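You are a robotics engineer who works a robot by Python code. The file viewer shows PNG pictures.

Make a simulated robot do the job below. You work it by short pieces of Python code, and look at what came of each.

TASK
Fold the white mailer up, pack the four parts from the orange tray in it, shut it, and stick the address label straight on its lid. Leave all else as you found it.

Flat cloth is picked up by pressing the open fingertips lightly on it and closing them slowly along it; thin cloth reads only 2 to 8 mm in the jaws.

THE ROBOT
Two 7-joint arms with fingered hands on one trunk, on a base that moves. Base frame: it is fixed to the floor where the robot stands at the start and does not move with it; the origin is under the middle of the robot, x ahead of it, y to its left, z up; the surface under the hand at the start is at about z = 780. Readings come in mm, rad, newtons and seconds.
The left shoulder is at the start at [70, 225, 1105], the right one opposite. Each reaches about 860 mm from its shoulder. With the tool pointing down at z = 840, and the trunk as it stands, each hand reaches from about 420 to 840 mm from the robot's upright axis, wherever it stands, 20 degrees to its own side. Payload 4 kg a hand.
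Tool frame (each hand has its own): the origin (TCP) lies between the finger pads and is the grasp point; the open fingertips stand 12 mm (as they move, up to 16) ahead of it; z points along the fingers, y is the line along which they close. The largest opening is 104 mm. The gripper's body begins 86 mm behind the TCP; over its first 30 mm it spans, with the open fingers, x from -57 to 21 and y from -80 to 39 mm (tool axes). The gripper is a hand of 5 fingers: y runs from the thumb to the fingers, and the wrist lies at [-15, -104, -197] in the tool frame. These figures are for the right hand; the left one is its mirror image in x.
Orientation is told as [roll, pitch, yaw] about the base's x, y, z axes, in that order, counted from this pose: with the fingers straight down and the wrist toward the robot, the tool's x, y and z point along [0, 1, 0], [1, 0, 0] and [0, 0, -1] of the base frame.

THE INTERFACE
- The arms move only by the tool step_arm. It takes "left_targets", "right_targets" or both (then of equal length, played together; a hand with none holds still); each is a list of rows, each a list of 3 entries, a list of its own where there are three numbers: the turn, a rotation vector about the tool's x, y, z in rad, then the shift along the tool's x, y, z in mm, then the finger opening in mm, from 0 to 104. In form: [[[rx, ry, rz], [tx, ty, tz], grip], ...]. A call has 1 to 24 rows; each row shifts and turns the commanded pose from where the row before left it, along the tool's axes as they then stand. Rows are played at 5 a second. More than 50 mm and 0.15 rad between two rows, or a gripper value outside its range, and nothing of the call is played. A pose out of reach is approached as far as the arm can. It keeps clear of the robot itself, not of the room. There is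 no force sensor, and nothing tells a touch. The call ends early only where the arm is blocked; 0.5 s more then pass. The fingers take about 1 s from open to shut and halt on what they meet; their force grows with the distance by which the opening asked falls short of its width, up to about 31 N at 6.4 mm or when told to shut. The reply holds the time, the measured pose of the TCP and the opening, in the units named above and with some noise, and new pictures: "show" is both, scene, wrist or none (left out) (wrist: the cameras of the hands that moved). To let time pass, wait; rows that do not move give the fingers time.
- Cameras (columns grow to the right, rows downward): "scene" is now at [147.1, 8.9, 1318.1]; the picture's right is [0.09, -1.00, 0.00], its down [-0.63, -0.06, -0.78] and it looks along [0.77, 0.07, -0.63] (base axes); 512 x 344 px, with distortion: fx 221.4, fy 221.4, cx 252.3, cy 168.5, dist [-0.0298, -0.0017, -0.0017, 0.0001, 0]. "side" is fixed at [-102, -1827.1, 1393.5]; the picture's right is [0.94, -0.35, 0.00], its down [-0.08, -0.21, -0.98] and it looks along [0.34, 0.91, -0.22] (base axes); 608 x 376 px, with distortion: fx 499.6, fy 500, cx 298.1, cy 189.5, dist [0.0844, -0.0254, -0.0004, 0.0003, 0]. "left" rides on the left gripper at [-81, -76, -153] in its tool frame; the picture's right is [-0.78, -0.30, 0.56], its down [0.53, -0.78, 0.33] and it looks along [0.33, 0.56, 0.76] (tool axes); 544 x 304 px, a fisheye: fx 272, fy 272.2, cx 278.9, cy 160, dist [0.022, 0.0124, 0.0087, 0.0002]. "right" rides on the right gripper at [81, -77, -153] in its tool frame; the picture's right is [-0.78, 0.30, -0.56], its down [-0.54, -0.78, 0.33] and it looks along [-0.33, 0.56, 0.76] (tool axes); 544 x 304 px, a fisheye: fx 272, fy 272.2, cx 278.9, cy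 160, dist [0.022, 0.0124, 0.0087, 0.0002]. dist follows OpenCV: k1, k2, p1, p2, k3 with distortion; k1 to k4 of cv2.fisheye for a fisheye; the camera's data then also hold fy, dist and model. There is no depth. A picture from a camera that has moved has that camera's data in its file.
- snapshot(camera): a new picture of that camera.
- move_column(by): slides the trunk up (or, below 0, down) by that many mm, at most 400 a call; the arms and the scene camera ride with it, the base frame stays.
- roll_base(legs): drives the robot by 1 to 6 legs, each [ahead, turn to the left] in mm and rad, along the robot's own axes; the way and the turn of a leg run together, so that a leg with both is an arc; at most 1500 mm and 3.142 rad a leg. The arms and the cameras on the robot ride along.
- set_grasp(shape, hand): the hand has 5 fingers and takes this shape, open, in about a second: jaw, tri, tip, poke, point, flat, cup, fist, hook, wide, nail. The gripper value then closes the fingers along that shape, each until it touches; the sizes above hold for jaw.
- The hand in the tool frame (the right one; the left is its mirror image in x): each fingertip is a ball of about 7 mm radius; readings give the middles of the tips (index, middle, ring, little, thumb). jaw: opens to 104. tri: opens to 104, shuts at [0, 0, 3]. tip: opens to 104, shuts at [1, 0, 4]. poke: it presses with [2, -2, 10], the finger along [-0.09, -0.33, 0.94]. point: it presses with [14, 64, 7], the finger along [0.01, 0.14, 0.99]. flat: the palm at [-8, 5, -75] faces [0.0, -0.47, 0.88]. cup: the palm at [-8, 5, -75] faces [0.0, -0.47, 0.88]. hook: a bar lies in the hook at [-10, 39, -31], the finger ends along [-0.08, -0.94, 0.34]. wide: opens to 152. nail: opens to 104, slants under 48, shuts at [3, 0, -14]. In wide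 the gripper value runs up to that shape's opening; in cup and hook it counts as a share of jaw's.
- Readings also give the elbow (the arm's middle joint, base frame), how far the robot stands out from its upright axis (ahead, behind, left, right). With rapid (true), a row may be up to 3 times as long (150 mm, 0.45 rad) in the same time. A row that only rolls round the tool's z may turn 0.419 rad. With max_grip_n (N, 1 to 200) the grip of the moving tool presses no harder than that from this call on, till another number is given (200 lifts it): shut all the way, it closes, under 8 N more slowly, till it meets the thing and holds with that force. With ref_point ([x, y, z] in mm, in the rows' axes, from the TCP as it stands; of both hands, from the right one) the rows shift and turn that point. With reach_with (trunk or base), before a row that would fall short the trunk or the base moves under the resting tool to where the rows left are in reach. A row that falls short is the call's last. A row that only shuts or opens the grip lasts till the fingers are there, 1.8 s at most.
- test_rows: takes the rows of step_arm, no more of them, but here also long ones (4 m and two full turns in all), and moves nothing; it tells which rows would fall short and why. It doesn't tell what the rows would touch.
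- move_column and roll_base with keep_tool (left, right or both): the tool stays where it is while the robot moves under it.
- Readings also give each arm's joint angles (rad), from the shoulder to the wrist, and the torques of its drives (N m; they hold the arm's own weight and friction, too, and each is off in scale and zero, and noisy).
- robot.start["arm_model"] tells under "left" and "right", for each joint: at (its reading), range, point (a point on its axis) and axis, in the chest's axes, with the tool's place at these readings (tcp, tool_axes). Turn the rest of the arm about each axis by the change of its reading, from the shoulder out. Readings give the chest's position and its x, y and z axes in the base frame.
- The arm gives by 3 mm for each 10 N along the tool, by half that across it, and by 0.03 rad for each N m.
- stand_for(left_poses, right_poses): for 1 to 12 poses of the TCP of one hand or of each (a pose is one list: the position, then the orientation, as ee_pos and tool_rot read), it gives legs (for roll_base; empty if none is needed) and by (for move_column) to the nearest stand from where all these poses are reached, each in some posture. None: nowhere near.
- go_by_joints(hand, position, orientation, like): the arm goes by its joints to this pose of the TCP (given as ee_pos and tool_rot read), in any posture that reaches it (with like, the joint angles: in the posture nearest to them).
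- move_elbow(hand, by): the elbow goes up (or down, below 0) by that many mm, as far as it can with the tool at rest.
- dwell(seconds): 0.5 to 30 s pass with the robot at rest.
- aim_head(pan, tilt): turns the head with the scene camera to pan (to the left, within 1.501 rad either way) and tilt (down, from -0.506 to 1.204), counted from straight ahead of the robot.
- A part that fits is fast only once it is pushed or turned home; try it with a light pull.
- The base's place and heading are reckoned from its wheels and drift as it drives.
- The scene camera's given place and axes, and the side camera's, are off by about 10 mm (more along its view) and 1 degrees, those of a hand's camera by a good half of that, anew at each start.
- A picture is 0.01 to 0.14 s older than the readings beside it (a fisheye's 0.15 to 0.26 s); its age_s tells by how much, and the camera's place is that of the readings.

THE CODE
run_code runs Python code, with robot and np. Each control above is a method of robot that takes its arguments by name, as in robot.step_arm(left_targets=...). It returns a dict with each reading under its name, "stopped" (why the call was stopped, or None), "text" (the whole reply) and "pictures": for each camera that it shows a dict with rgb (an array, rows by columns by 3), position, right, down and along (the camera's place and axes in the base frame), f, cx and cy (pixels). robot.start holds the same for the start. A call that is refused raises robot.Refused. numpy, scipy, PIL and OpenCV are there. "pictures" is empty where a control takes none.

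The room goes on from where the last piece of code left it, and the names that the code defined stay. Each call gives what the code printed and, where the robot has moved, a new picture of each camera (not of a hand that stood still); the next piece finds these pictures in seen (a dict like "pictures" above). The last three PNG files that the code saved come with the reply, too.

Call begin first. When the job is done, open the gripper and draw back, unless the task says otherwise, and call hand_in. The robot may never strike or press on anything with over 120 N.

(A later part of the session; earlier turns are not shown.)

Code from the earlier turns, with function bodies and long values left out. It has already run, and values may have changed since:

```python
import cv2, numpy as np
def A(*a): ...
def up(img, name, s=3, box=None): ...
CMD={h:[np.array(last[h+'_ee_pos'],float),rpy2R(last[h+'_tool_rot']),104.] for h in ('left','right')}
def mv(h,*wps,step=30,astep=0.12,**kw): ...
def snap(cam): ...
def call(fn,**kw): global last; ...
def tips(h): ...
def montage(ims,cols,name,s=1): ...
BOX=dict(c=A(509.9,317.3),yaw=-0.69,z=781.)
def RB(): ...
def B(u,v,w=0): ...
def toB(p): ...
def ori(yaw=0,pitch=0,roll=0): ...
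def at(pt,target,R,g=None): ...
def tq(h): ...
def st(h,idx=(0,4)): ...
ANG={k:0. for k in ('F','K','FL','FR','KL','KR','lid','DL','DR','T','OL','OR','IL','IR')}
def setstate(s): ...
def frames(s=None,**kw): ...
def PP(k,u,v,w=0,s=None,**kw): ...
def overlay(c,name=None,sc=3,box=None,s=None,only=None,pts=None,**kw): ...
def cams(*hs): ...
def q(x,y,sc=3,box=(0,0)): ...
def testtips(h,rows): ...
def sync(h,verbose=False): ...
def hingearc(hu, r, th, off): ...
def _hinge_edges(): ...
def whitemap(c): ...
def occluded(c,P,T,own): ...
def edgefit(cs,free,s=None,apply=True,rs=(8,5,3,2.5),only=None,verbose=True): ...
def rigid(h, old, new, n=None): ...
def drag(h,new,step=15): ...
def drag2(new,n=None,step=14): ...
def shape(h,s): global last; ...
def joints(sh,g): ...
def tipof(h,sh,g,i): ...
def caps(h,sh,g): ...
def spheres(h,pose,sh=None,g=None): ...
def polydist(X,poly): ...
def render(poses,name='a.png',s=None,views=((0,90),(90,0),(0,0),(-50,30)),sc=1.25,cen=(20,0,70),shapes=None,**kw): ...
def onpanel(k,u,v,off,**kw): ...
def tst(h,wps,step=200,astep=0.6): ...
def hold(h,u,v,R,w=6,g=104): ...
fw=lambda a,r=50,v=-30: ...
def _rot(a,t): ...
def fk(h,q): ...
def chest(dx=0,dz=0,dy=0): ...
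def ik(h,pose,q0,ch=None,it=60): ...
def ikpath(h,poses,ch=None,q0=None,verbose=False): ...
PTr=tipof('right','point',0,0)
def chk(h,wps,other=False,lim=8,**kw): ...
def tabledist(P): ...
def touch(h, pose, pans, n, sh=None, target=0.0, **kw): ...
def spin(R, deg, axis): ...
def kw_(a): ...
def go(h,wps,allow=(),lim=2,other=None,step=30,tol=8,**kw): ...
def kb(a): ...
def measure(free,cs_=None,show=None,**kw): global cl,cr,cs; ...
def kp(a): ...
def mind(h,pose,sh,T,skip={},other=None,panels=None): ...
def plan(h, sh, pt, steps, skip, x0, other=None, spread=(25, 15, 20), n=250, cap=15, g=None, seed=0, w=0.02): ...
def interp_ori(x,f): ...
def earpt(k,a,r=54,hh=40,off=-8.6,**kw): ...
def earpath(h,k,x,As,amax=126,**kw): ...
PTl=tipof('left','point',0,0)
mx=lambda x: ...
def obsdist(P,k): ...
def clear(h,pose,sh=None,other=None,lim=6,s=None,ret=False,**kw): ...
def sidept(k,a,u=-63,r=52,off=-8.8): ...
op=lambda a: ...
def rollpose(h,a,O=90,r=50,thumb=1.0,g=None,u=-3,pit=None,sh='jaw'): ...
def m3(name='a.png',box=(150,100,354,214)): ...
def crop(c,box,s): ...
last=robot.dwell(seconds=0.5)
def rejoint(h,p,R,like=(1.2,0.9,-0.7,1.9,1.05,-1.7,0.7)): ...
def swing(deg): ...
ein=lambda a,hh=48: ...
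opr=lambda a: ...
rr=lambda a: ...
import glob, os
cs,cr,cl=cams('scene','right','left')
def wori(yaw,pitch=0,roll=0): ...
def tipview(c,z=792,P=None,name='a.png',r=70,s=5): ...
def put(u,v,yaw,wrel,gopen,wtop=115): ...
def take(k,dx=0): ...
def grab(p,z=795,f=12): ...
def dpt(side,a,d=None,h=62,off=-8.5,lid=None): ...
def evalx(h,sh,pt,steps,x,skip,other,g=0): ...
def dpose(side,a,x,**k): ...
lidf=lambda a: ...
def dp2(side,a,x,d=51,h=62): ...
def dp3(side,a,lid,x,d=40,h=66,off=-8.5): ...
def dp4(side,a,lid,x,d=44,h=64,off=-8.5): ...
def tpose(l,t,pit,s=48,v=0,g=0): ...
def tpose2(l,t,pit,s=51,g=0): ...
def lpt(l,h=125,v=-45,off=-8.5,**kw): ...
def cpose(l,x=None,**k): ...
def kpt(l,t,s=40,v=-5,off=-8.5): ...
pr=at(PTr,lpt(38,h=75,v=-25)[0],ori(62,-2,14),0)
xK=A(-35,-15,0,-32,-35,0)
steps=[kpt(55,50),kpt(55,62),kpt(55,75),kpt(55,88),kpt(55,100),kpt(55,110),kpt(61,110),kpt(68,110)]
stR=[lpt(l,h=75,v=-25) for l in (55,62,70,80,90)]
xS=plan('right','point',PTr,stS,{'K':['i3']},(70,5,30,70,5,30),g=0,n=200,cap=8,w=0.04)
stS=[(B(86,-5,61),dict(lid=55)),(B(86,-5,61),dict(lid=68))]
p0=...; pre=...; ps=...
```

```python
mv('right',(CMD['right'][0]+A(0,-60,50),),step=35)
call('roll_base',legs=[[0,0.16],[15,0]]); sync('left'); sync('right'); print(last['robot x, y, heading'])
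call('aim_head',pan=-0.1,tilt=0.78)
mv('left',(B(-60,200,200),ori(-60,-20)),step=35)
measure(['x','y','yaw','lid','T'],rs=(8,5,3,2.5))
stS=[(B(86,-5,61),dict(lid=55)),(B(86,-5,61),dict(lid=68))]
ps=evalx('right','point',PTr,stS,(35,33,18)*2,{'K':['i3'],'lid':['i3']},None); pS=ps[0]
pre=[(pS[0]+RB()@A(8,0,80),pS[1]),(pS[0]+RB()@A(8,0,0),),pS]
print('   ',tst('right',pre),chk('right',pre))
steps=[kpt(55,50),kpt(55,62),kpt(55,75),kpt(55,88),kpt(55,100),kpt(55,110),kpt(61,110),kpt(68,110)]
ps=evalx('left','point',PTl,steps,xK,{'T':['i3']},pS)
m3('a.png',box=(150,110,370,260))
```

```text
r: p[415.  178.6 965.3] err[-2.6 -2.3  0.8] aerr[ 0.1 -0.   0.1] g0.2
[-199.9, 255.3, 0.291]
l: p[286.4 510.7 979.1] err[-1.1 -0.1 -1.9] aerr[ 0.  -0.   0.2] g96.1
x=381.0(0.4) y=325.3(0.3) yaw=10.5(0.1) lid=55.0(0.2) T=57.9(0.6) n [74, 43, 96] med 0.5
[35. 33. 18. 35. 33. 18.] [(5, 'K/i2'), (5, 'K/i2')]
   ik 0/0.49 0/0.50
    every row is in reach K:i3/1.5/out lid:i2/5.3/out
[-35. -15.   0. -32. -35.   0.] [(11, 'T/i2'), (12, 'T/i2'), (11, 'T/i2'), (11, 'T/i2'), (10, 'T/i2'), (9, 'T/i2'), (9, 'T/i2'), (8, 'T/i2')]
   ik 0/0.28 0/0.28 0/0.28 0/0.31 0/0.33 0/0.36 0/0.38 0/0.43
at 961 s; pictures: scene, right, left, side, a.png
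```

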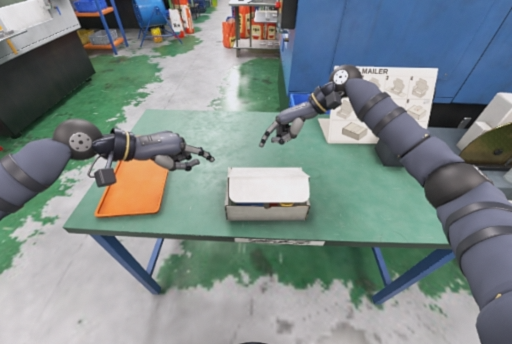

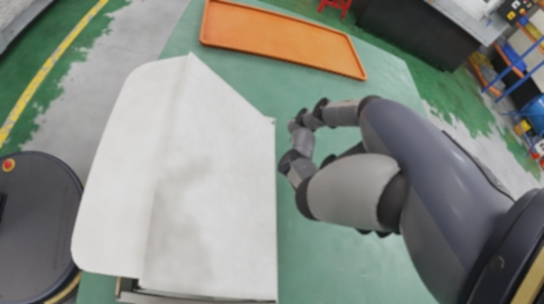

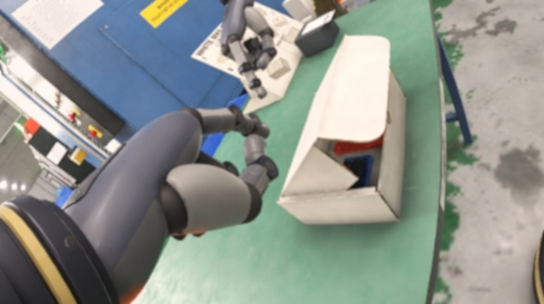

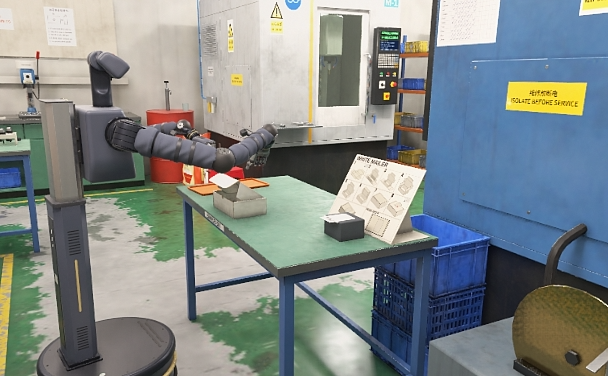

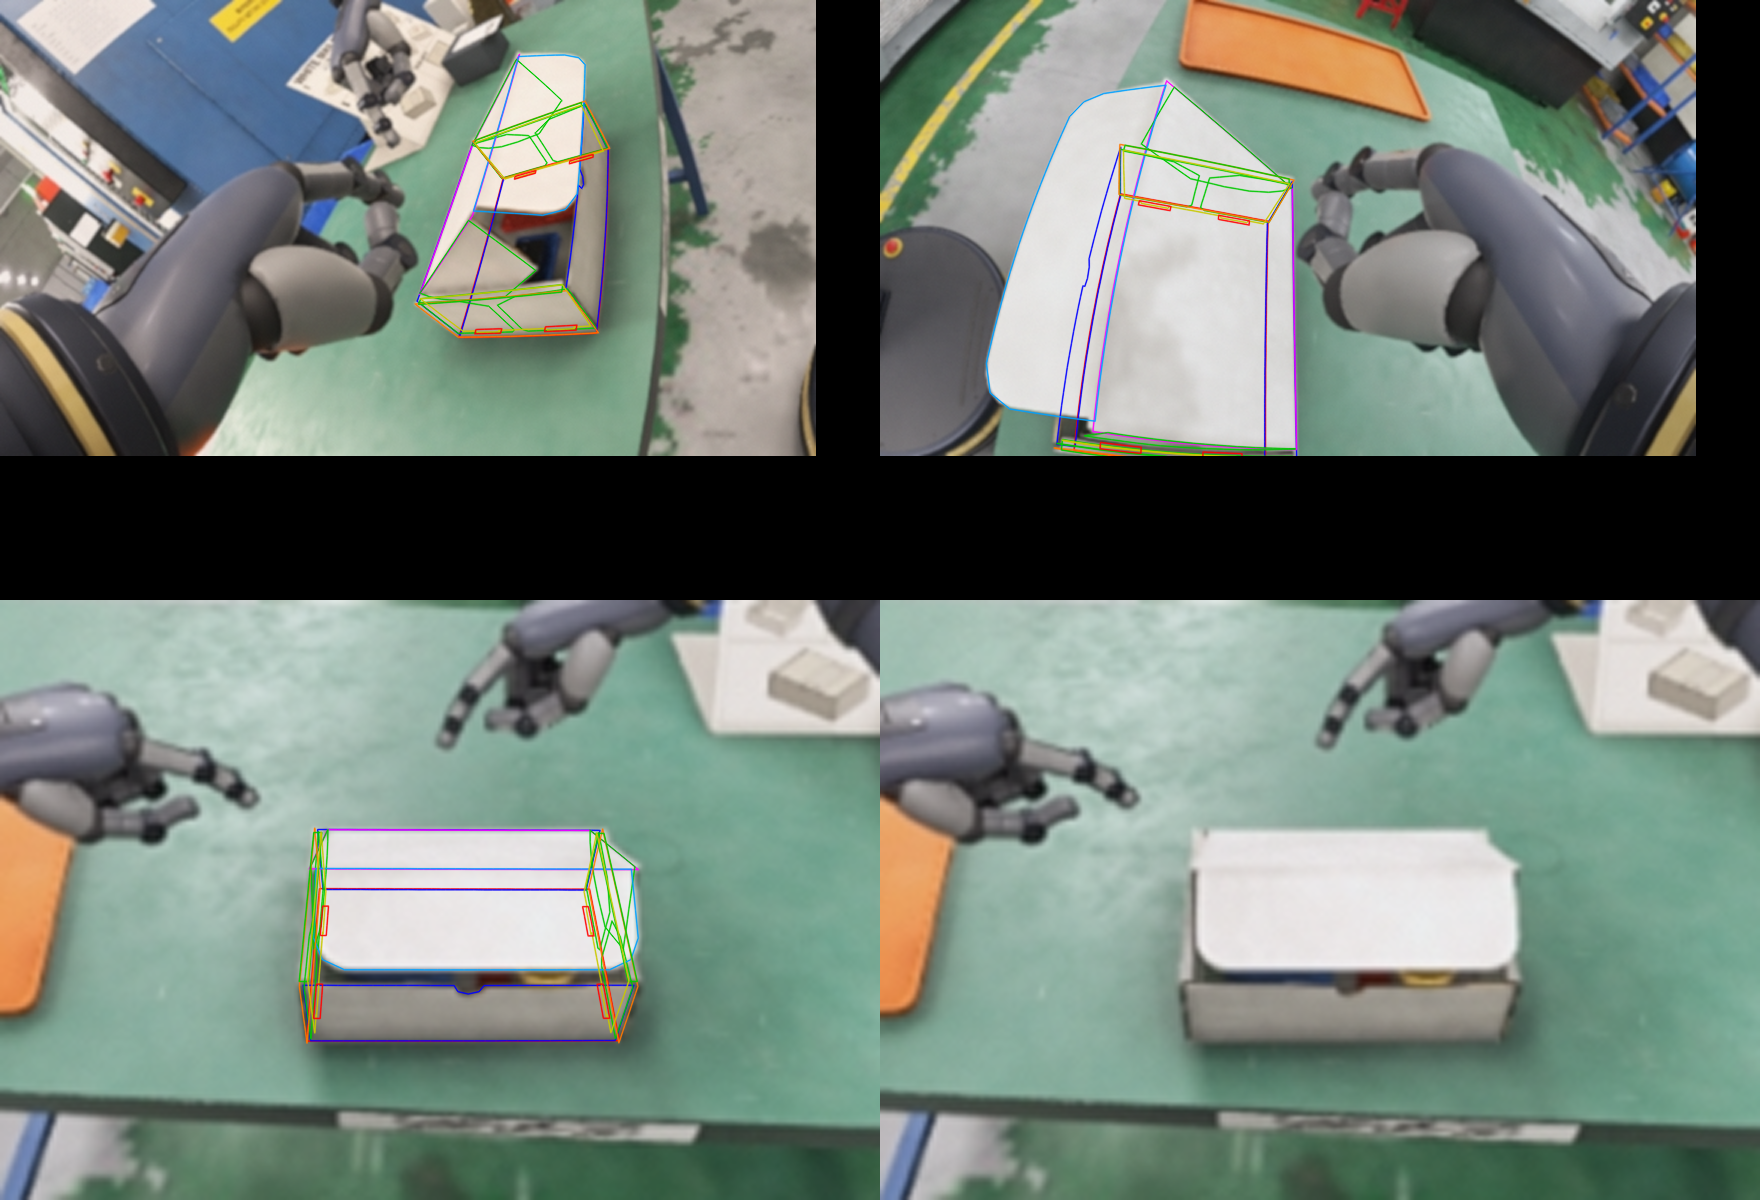

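```python
go('right',pre[:2],step=30); mv('right',(pS[0]+RB()@A(-0.5,0,0),),step=5); print(st('right',(0,)))
def kpose(l,t,s=42,f=None): return at(PTl,kpt(l,t,s=s)[0],interp_ori(xK,np.clip((l+t-108)/62,0,1)),0)
p0=kpose(55,48)
go('left',[(p0[0]+RB()@A(0,70,50),ori(-45,-15)),(p0[0]+RB()@A(-3,0,15),p0[1]),p0],step=35)
for l,t in ((55,58),(55,66),(55,74),(55,82),(55,90)):
    mv('left',kpose(l,t),step=6,verbose=False); print(l,t,st('left',(0,)),np.round(toB(kpt(l,t,s=42)[0])))
ANG['T']=86; ANG['lid']=56
measure(['x','y','yaw','lid','T'],rs=(10,6,4,2.5))
m3('a.png',box=(150,110,370,260)); up(snap('side'),'b.png',7,box=(180,150,300,230))
```

```text
r: p[446.3 287.3 870.1] err[ 0.  -1.4 -1.8] aerr[-0.2 -0.1  0.1] g0.2
r: p[438.4 287.1 871.8] err[ 0.5 -0.  -0.1] aerr[-0.2 -0.1 -0. ] g0.2
[86.4 -7.  59.6] tq[20.26  0.45  5.6   2.95  0.3   0.16  0.02] zc1162.4
l: p[247.8 343.  922.8] err[ 1.1  0.2 -1.5] aerr[-0.1  0.  -0.2] g96.1
55 58 [-84.6  -5.8 152.1] tq[14.41 -0.21  6.86  3.69 -0.58  0.48  0.04] zc1164.1 [-88.  -5. 152.]
55 66 [-84.6  -3.9 147.6] tq[14.02  0.63  6.95  3.1  -0.61  0.58  0.03] zc1164.1 [-86.  -5. 146.]
55 74 [-81.8  -5.5 142.9] tq[12.71  1.25  6.65  3.18 -0.79  0.34  0.01] zc1164.1 [-84.  -5. 141.]
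55 82 [-81.8  -2.7 136.2] tq[13.09  1.89  6.79  2.89 -0.84  0.15  0.  ] zc1164.1 [-80.  -5. 136.]
55 90 [-78.4  -6.2 133.6] tq[12.85  1.93  6.78  2.32 -0.86  0.06  0.06] zc1164.6 [-77.  -5. 131.]
x=381.8(0.8) y=324.1(0.5) yaw=10.4(0.4) lid=60.2(0.2) T=73.3(0.8) n [37, 13, 38] med 0.4
at 972 s; pictures: scene, right, left, side, a.png, b.png
```

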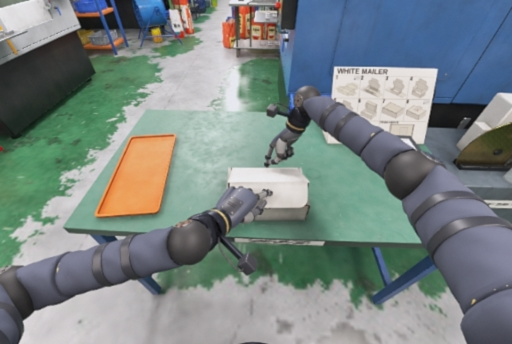

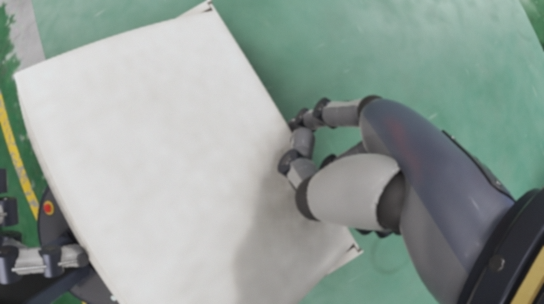

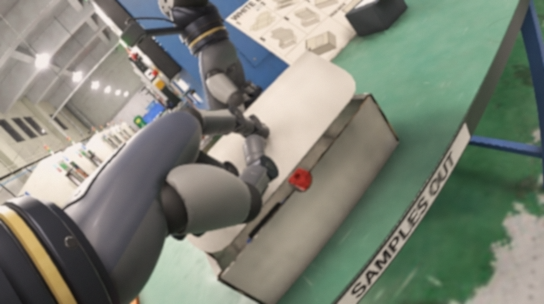

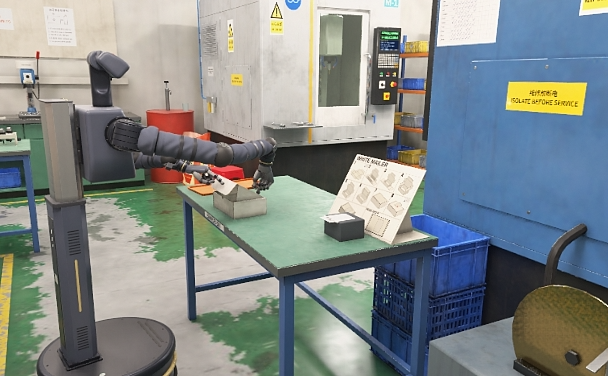

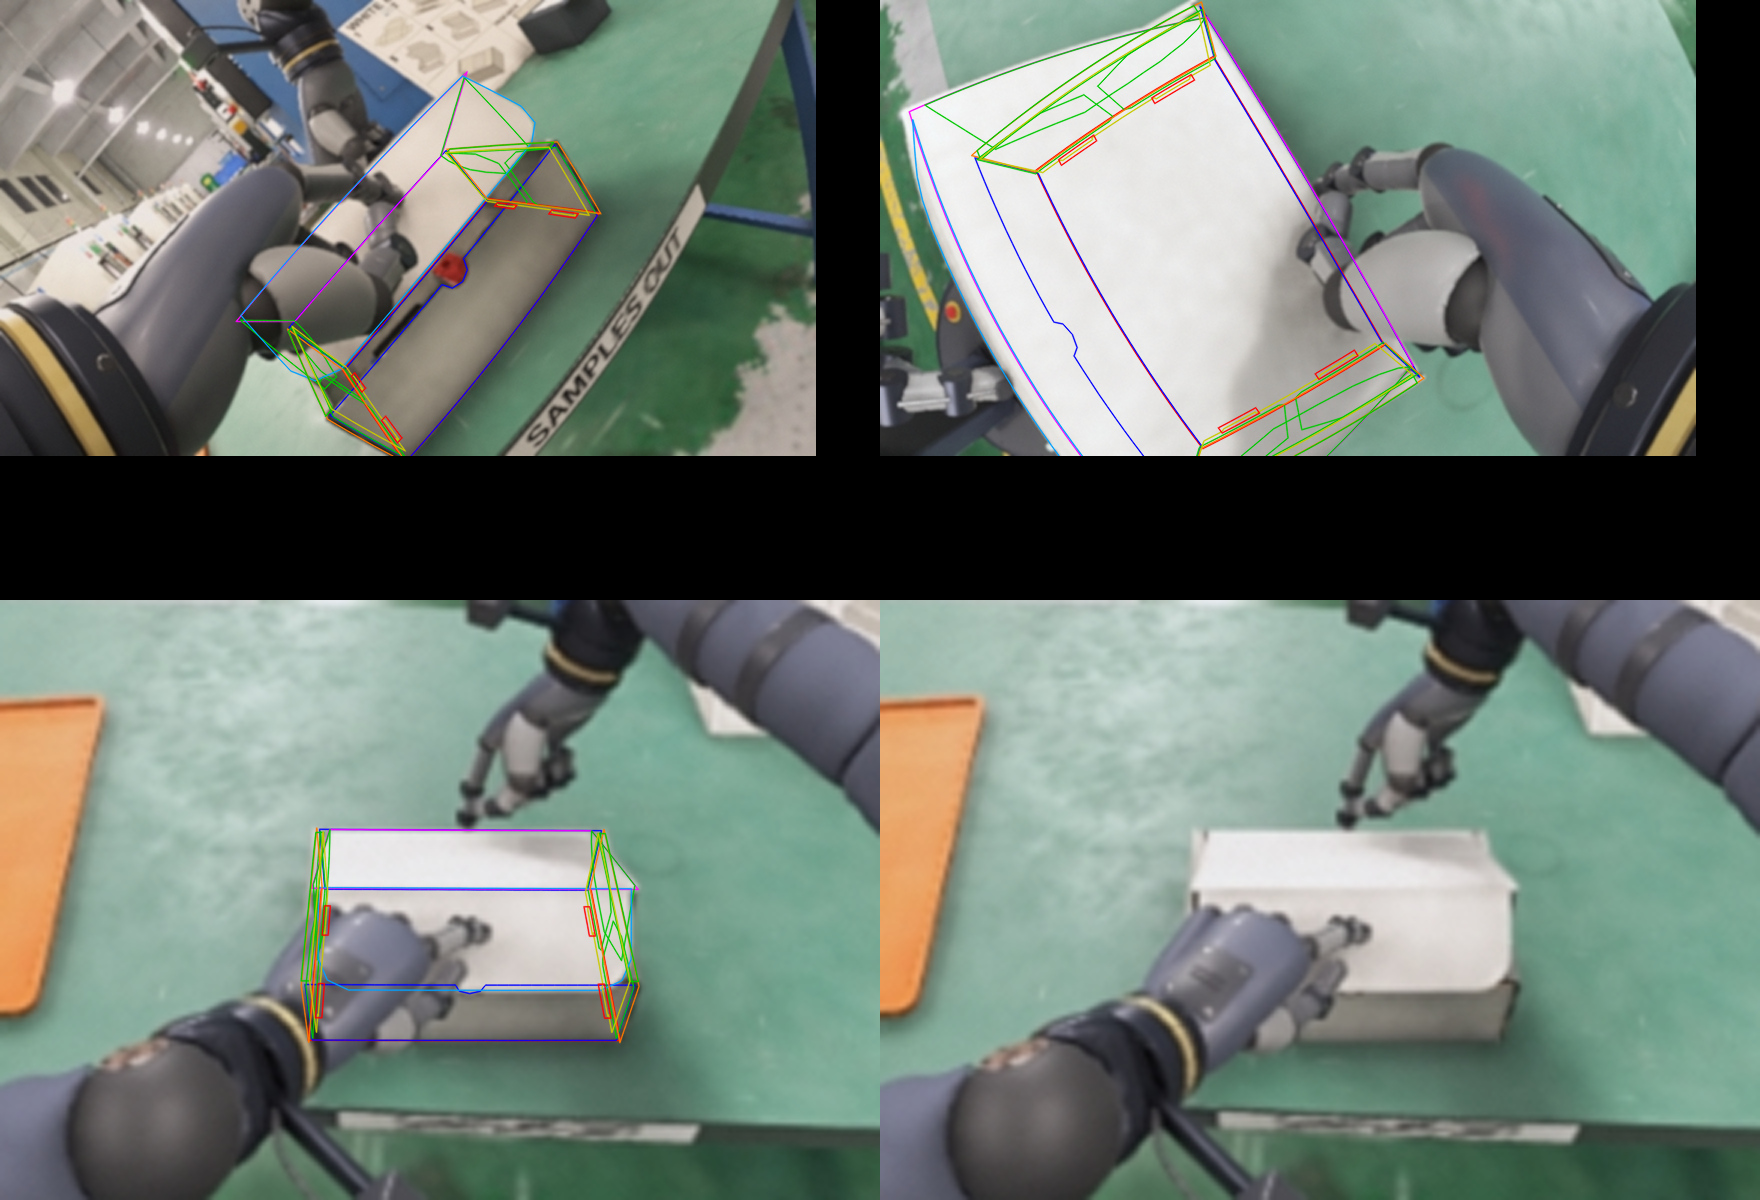

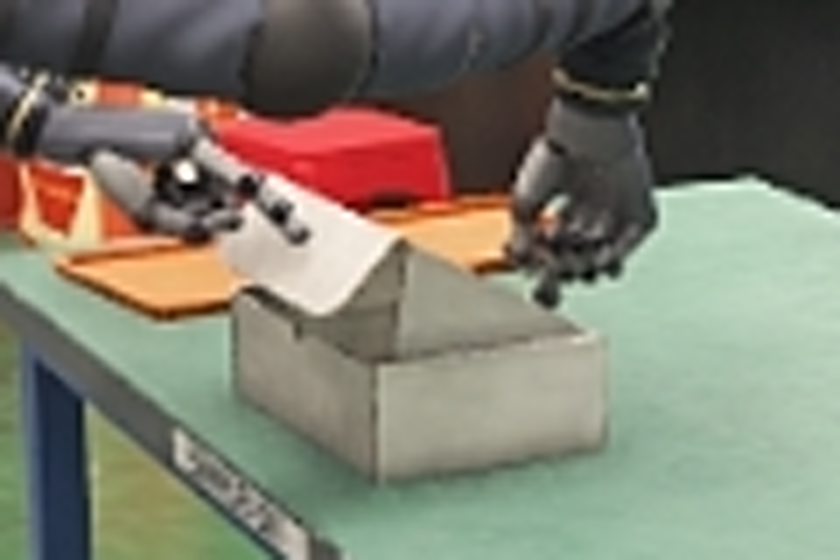

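```python
BOX['c']=A(381.3,324.8); BOX['yaw']=10.4
def tuckrel():
    T=frames(); return np.round((tips('left')[0]-T['T'][1])@T['T'][0]-A(299.5,0,0),1), np.round(toB(PP('T',366.5,0,0)),1)
print(tuckrel())
s0,_,o0=tuckrel()[0]
def kp2(l,t,s,off): return at(PTl,kpt(l,t,s=s,off=off)[0],interp_ori(xK,np.clip((l+t-98)/66,0,1)),0)
print(np.round(toB(CMD['left'][0]+CMD['left'][1]@PTl),1))
for l,t in ((59.5,82),(59,91),(58.5,100)):
    w=kp2(l,t,s0,o0+1); mv('left',w,step=4,verbose=False); print(l,t,st('left',(0,)),np.round(toB(w[0]+w[1]@PTl),1))
ANG['T']=96; ANG['lid']=58.5
measure(['x','y','yaw','lid','T'],rs=(10,6,4,2.5)); print(tuckrel())
m3('a.png',box=(150,110,370,260)); up(snap('side'),'b.png',7,box=(180,150,300,230))
```

```text
(array([29.5, -5.7, -6.5]), array([-101.4,    0. ,  103.1]))
[-76.8  -4.6 130.9]
59.5 82 [-75.3  -6.3 133.3] tq[11.99  2.14  6.4   2.93 -0.83  0.01  0.14] zc1164.6 [-74.6  -5.  131. ]
59 91 [-72.4  -5.8 131. ] tq[12.02  2.18  6.84  2.73 -0.84 -0.21  0.1 ] zc1164.6 [-70.7  -5.  128.9]
58.5 100 [-69.9  -3.5 132.2] tq[11.97  2.98  7.06  1.37 -0.72 -0.52  0.04] zc1164.1 [-66.5  -5.  127.4]
x=381.5(0.7) y=324.7(0.6) yaw=9.6(0.4) lid=60.8(0.2) T=87.6(1.5) n [41, 0, 37] med 0.47
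(array([21.8, -4.4, -5.9]), array([-88.6,  -0. ,  90.6]))
at 975 s; pictures: scene, left, side, a.png, b.png
```

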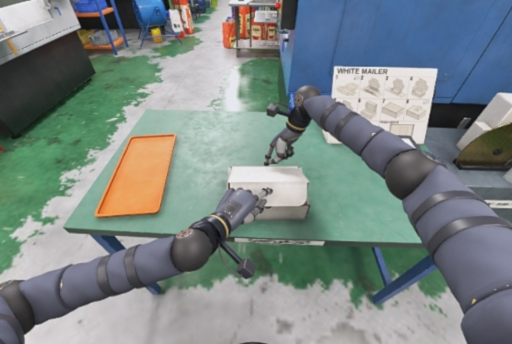

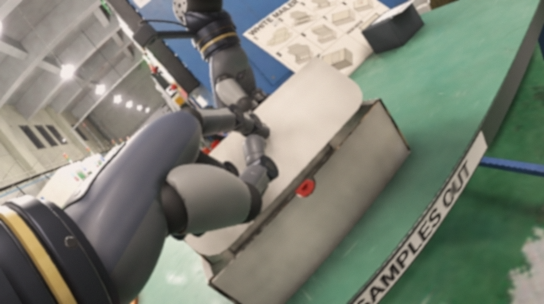

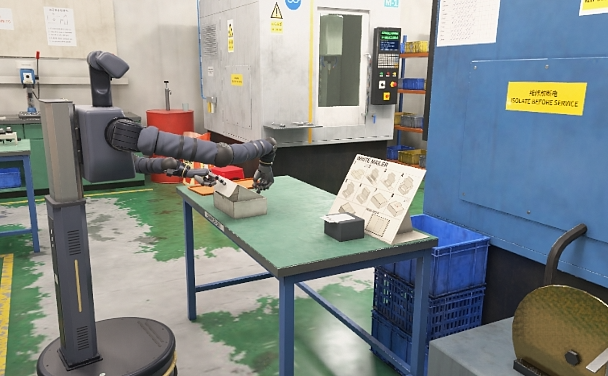

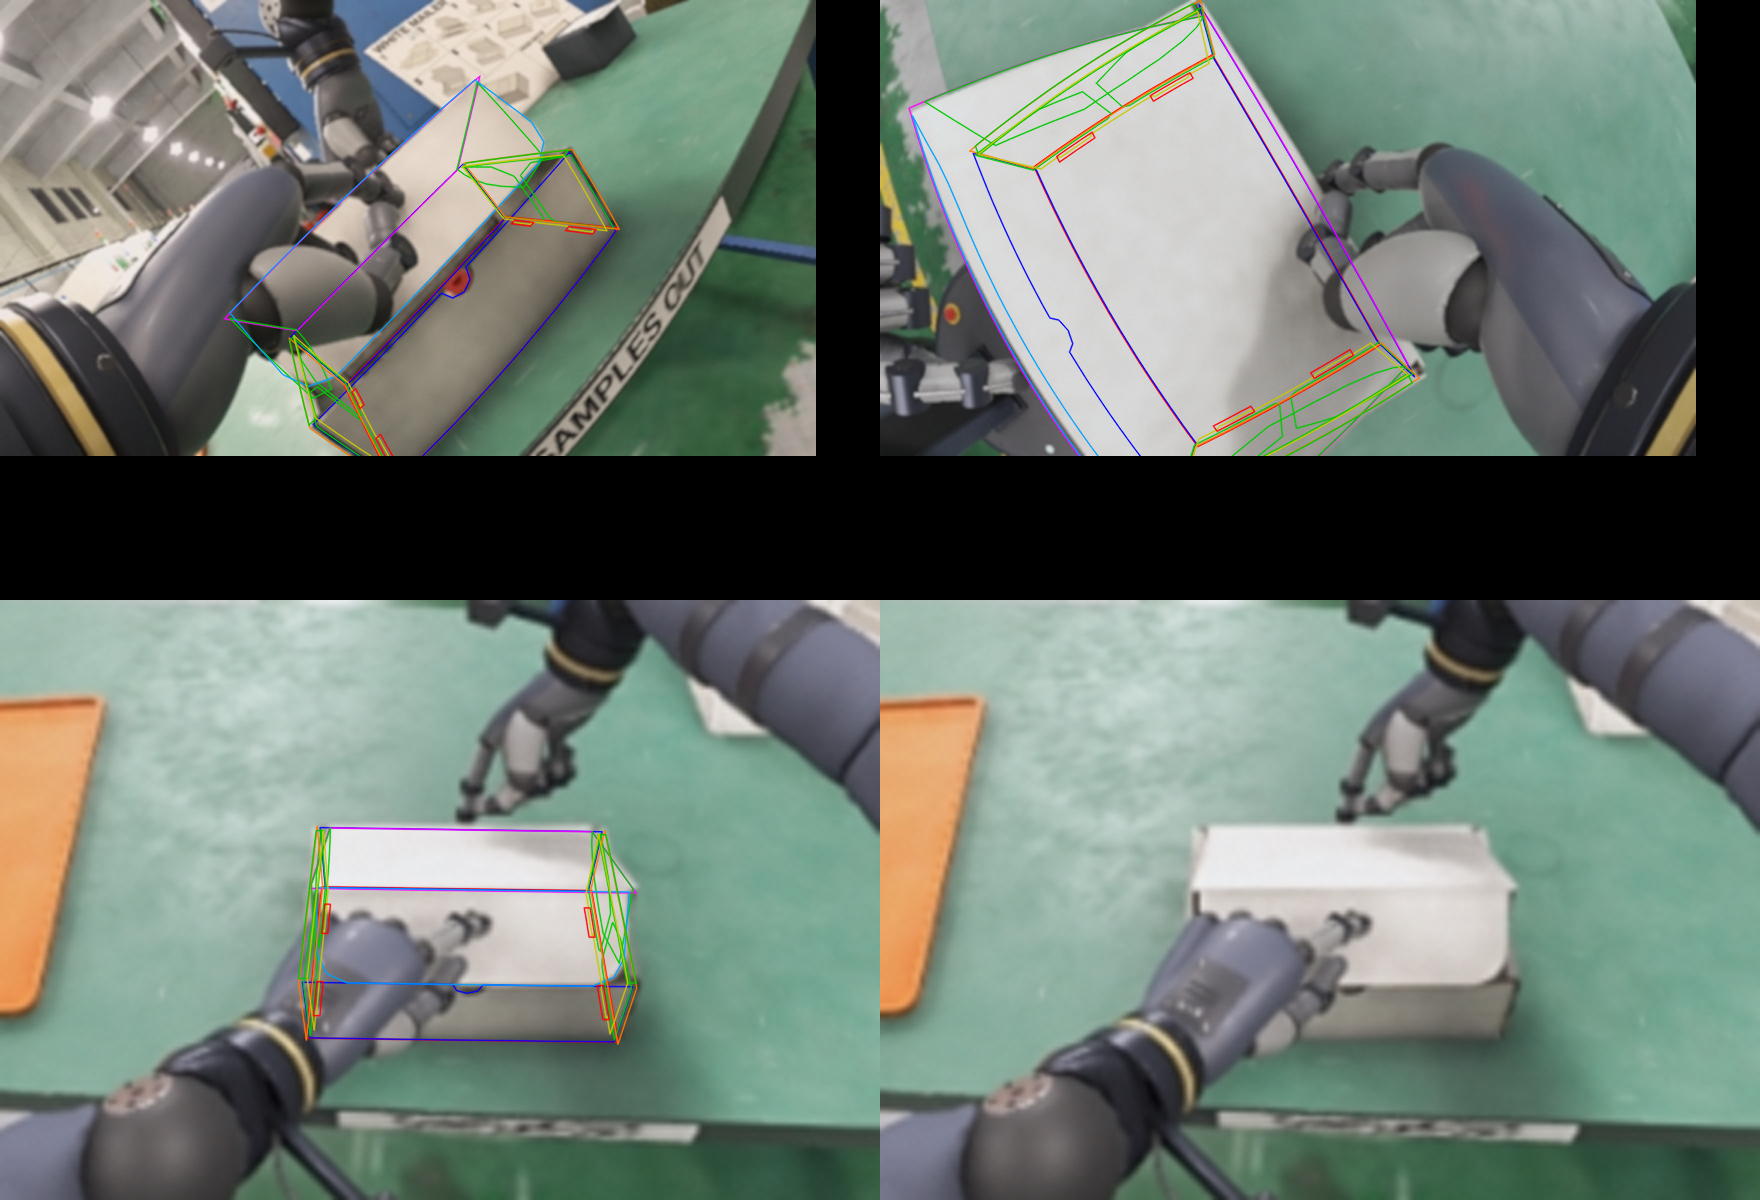

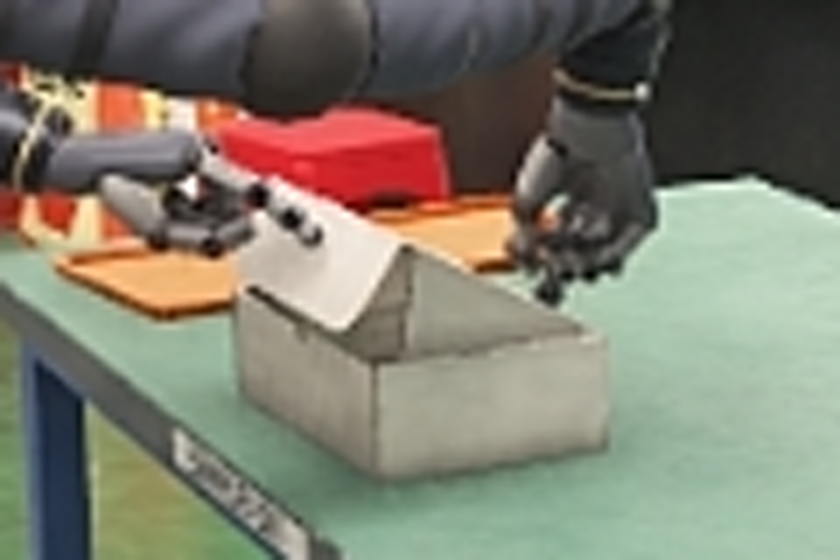

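```python
mv('left',kp2(59,85,28,-8),kp2(57,70,34,-10),kp2(55,50,45,-12),step=8)
ANG['T']=58; ANG['lid']=55
measure(['x','y','yaw','lid','T'],rs=(10,6,4,2.5)); print(st('right',(0,)))
def servo(h,pt,target,R,n=2,lim=6,step=5,gain=0.8,idx=0,**kw):
    global SOFF
    for i in range(n):
        mv(h,at(pt,target+SOFF[h],R,None),step=step,verbose=False,tol=12,**kw)
        e=target-tips(h)[idx]
        if np.linalg.norm(e)<1.2: break
        SOFF[h]=np.clip(SOFF[h]+gain*e,-lim,lim)
    return np.round(toB(tips(h)[idx]),1)
SOFF={'left':np.zeros(3),'right':np.zeros(3)}
oK=lambda l,t: interp_ori(xK,np.clip((l+t-108)/60,0,1))
l0,t0=ANG['lid'],ANG['T']
mv('left',at(PTl,kpt(l0,t0,s=59,off=-16)[0],oK(l0,t0),0),step=12)
for l,t,s in ((l0,t0,59),(58,62,58),(60,70,54),(60,79,50),(60,88,46)):
    tg=kpt(l,t,s=s,off=-7.5)[0]; print(l,t,servo('left',PTl,tg,oK(l,t),n=1),np.round(toB(tg),1),tq('left'))
ANG['T']=87; ANG['lid']=60
measure(['x','y','yaw','lid','T'],rs=(10,6,4,2.5)); print(tuckrel())
m3('a.png',box=(150,110,370,260)); up(snap('side'),'b.png',7,box=(180,150,300,230))
```

```text
l: p[244.4 344.2 923.6] err[0.2 1.  0.4] aerr[-0.1  0.   0.1] g96.0
x=381.9(0.4) y=324.6(0.4) yaw=9.9(0.3) lid=51.9(0.2) T=61.7(0.6) n [58, 7, 44] med 0.26
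[85.3 -5.3 62.2] tq[19.33  0.42  4.94  3.64  0.47 -0.1   0.01] zc1164.6
l: p[234.5 340.8 921.9] err[-0.9 -0.   1.1] aerr[ 0.2 -0.2  0.3] g96.0
51.93386377958773 61.73317970842912 [-98.   -2.8 150.3] [-97.9  -5.  150.1] [13.45  0.78  6.81  3.47 -0.73  0.58  0.05]
58 62 [-102.7   -6.1  133.2] [-103.8   -5.   131.5] [12.43  0.29  6.68  3.35 -0.82  0.47  0.09]
60 70 [-97.8  -4.6 120.8] [-98.7  -5.  120.5] [12.03 -0.08  6.39  3.88 -0.8   0.3   0.08]
60 79 [-94.4  -2.9 115.9] [-91.   -5.  116.7] [11.85  1.93  6.83  3.27 -0.92  0.13  0.11]
60 88 [-80.9  -8.6 114.8] [-83.3  -5.  114.5] [12.29  0.54  6.8   3.68 -0.9   0.33  0.14]
x=382.5(1.1) y=324.0(0.5) yaw=10.1(0.5) lid=57.4(0.2) T=89.0(1.6) n [36, 0, 46] med 0.57
(array([51.6, -7.6, -4.6]), array([-86.1,  -0. ,  99.4]))
at 984 s; pictures: scene, right, left, side, a.png, b.png
```

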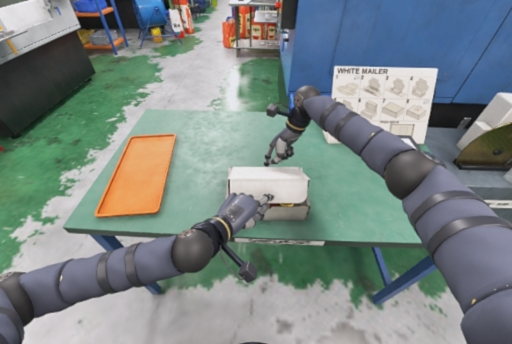

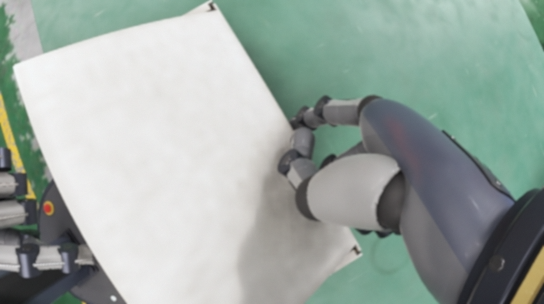

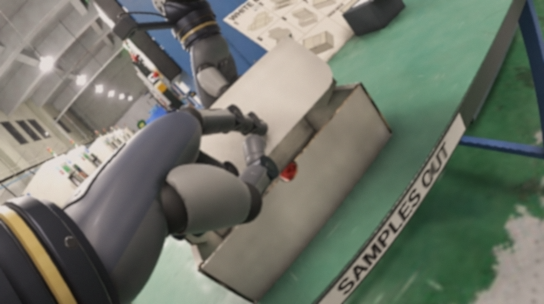

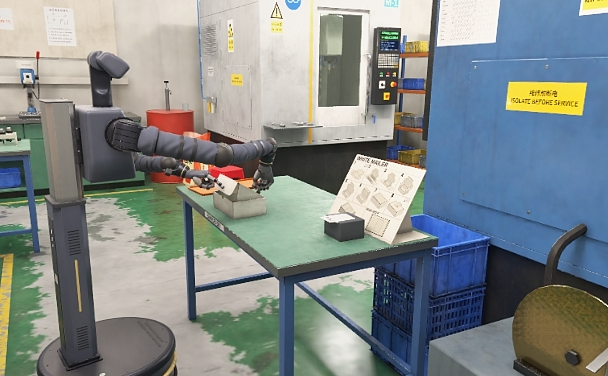

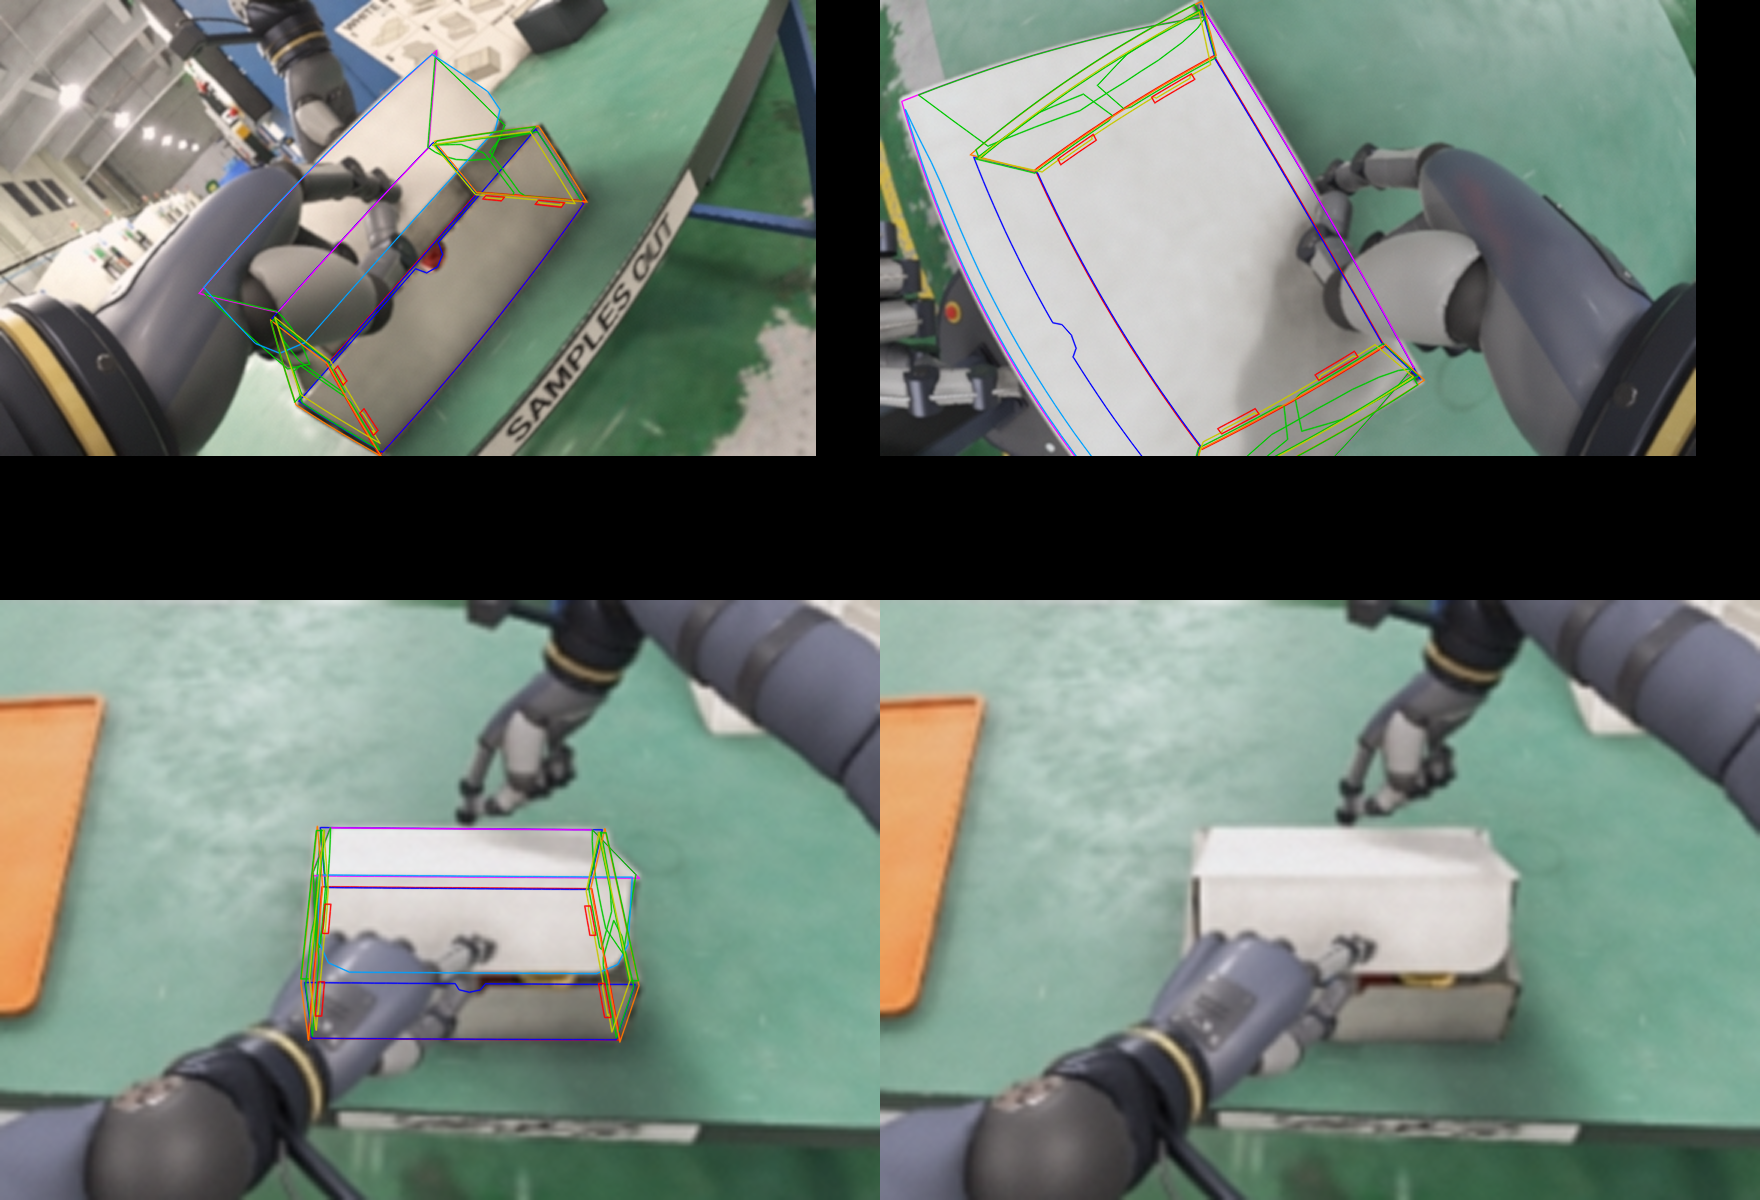

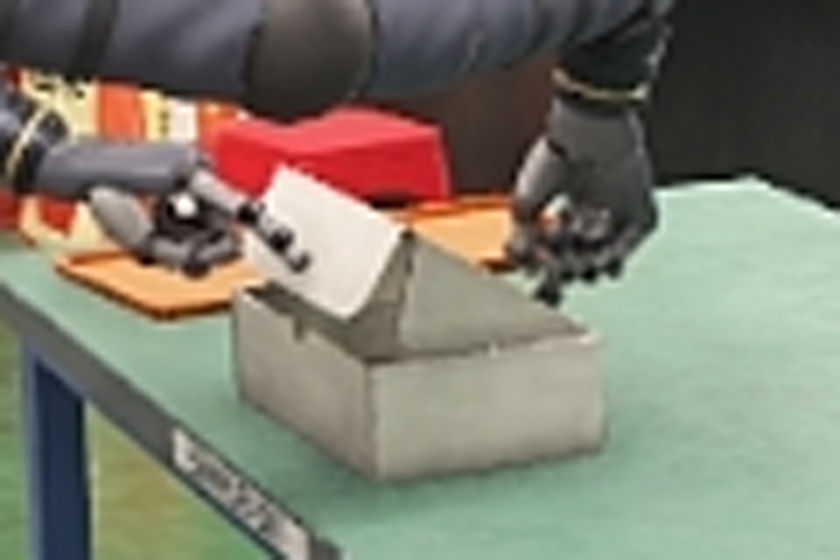

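```python
BOX['c']=A(382,324.6); BOX['yaw']=10.2
SOFF['left'][:]=A(1,0,-1)
for u,w in ((-76,111),(-71.5,108),(-71.5,102)):
    print(servo('left',PTl,B(u,-5,w),oK(60,105),n=2,gain=0.6),SOFF['left'],tq('left'))
ANG['T']=107; ANG['lid']=60
measure(['x','y','yaw','lid','T'],rs=(8,5,3,2.5)); print(tuckrel(),st('right',(0,)))
montage([up(cl,'t.png',3,box=(130,20,460,304)),overlay(cl,None,3,box=(130,20,460,304))],2,'a.png'); os.remove('t.png'); up(snap('side'),'b.png',7,box=(180,150,300,230))
```

```text
[-77.8  -4.8 110.8] [ 2.312  0.728 -2.122] [11.91  2.29  6.84  2.96 -0.87 -0.35  0.14]
[-72.2  -4.8 107.3] [ 2.312  0.728 -2.122] [12.87  1.36  6.87  3.38 -0.79 -0.3   0.05]
[-70.6  -4.9 102.8] [ 1.913  0.868 -3.798] [12.    1.77  6.78  3.38 -0.8  -0.29  0.12]
x=383.7(1.3) y=322.5(0.5) yaw=8.0(0.6) lid=61.6(0.2) T=109.5(1.7) n [30, 1, 64] med 0.85
(array([ 45. ,  -5.3, -10.3]), array([-64.9,  -0. ,  79.5])) [84.6 -0.2 59.9] tq[20.22 -0.15  5.18  3.14  0.38 -0.15 -0.03] zc1163.1
at 989 s; pictures: scene, right, left, side, a.png, b.png
```

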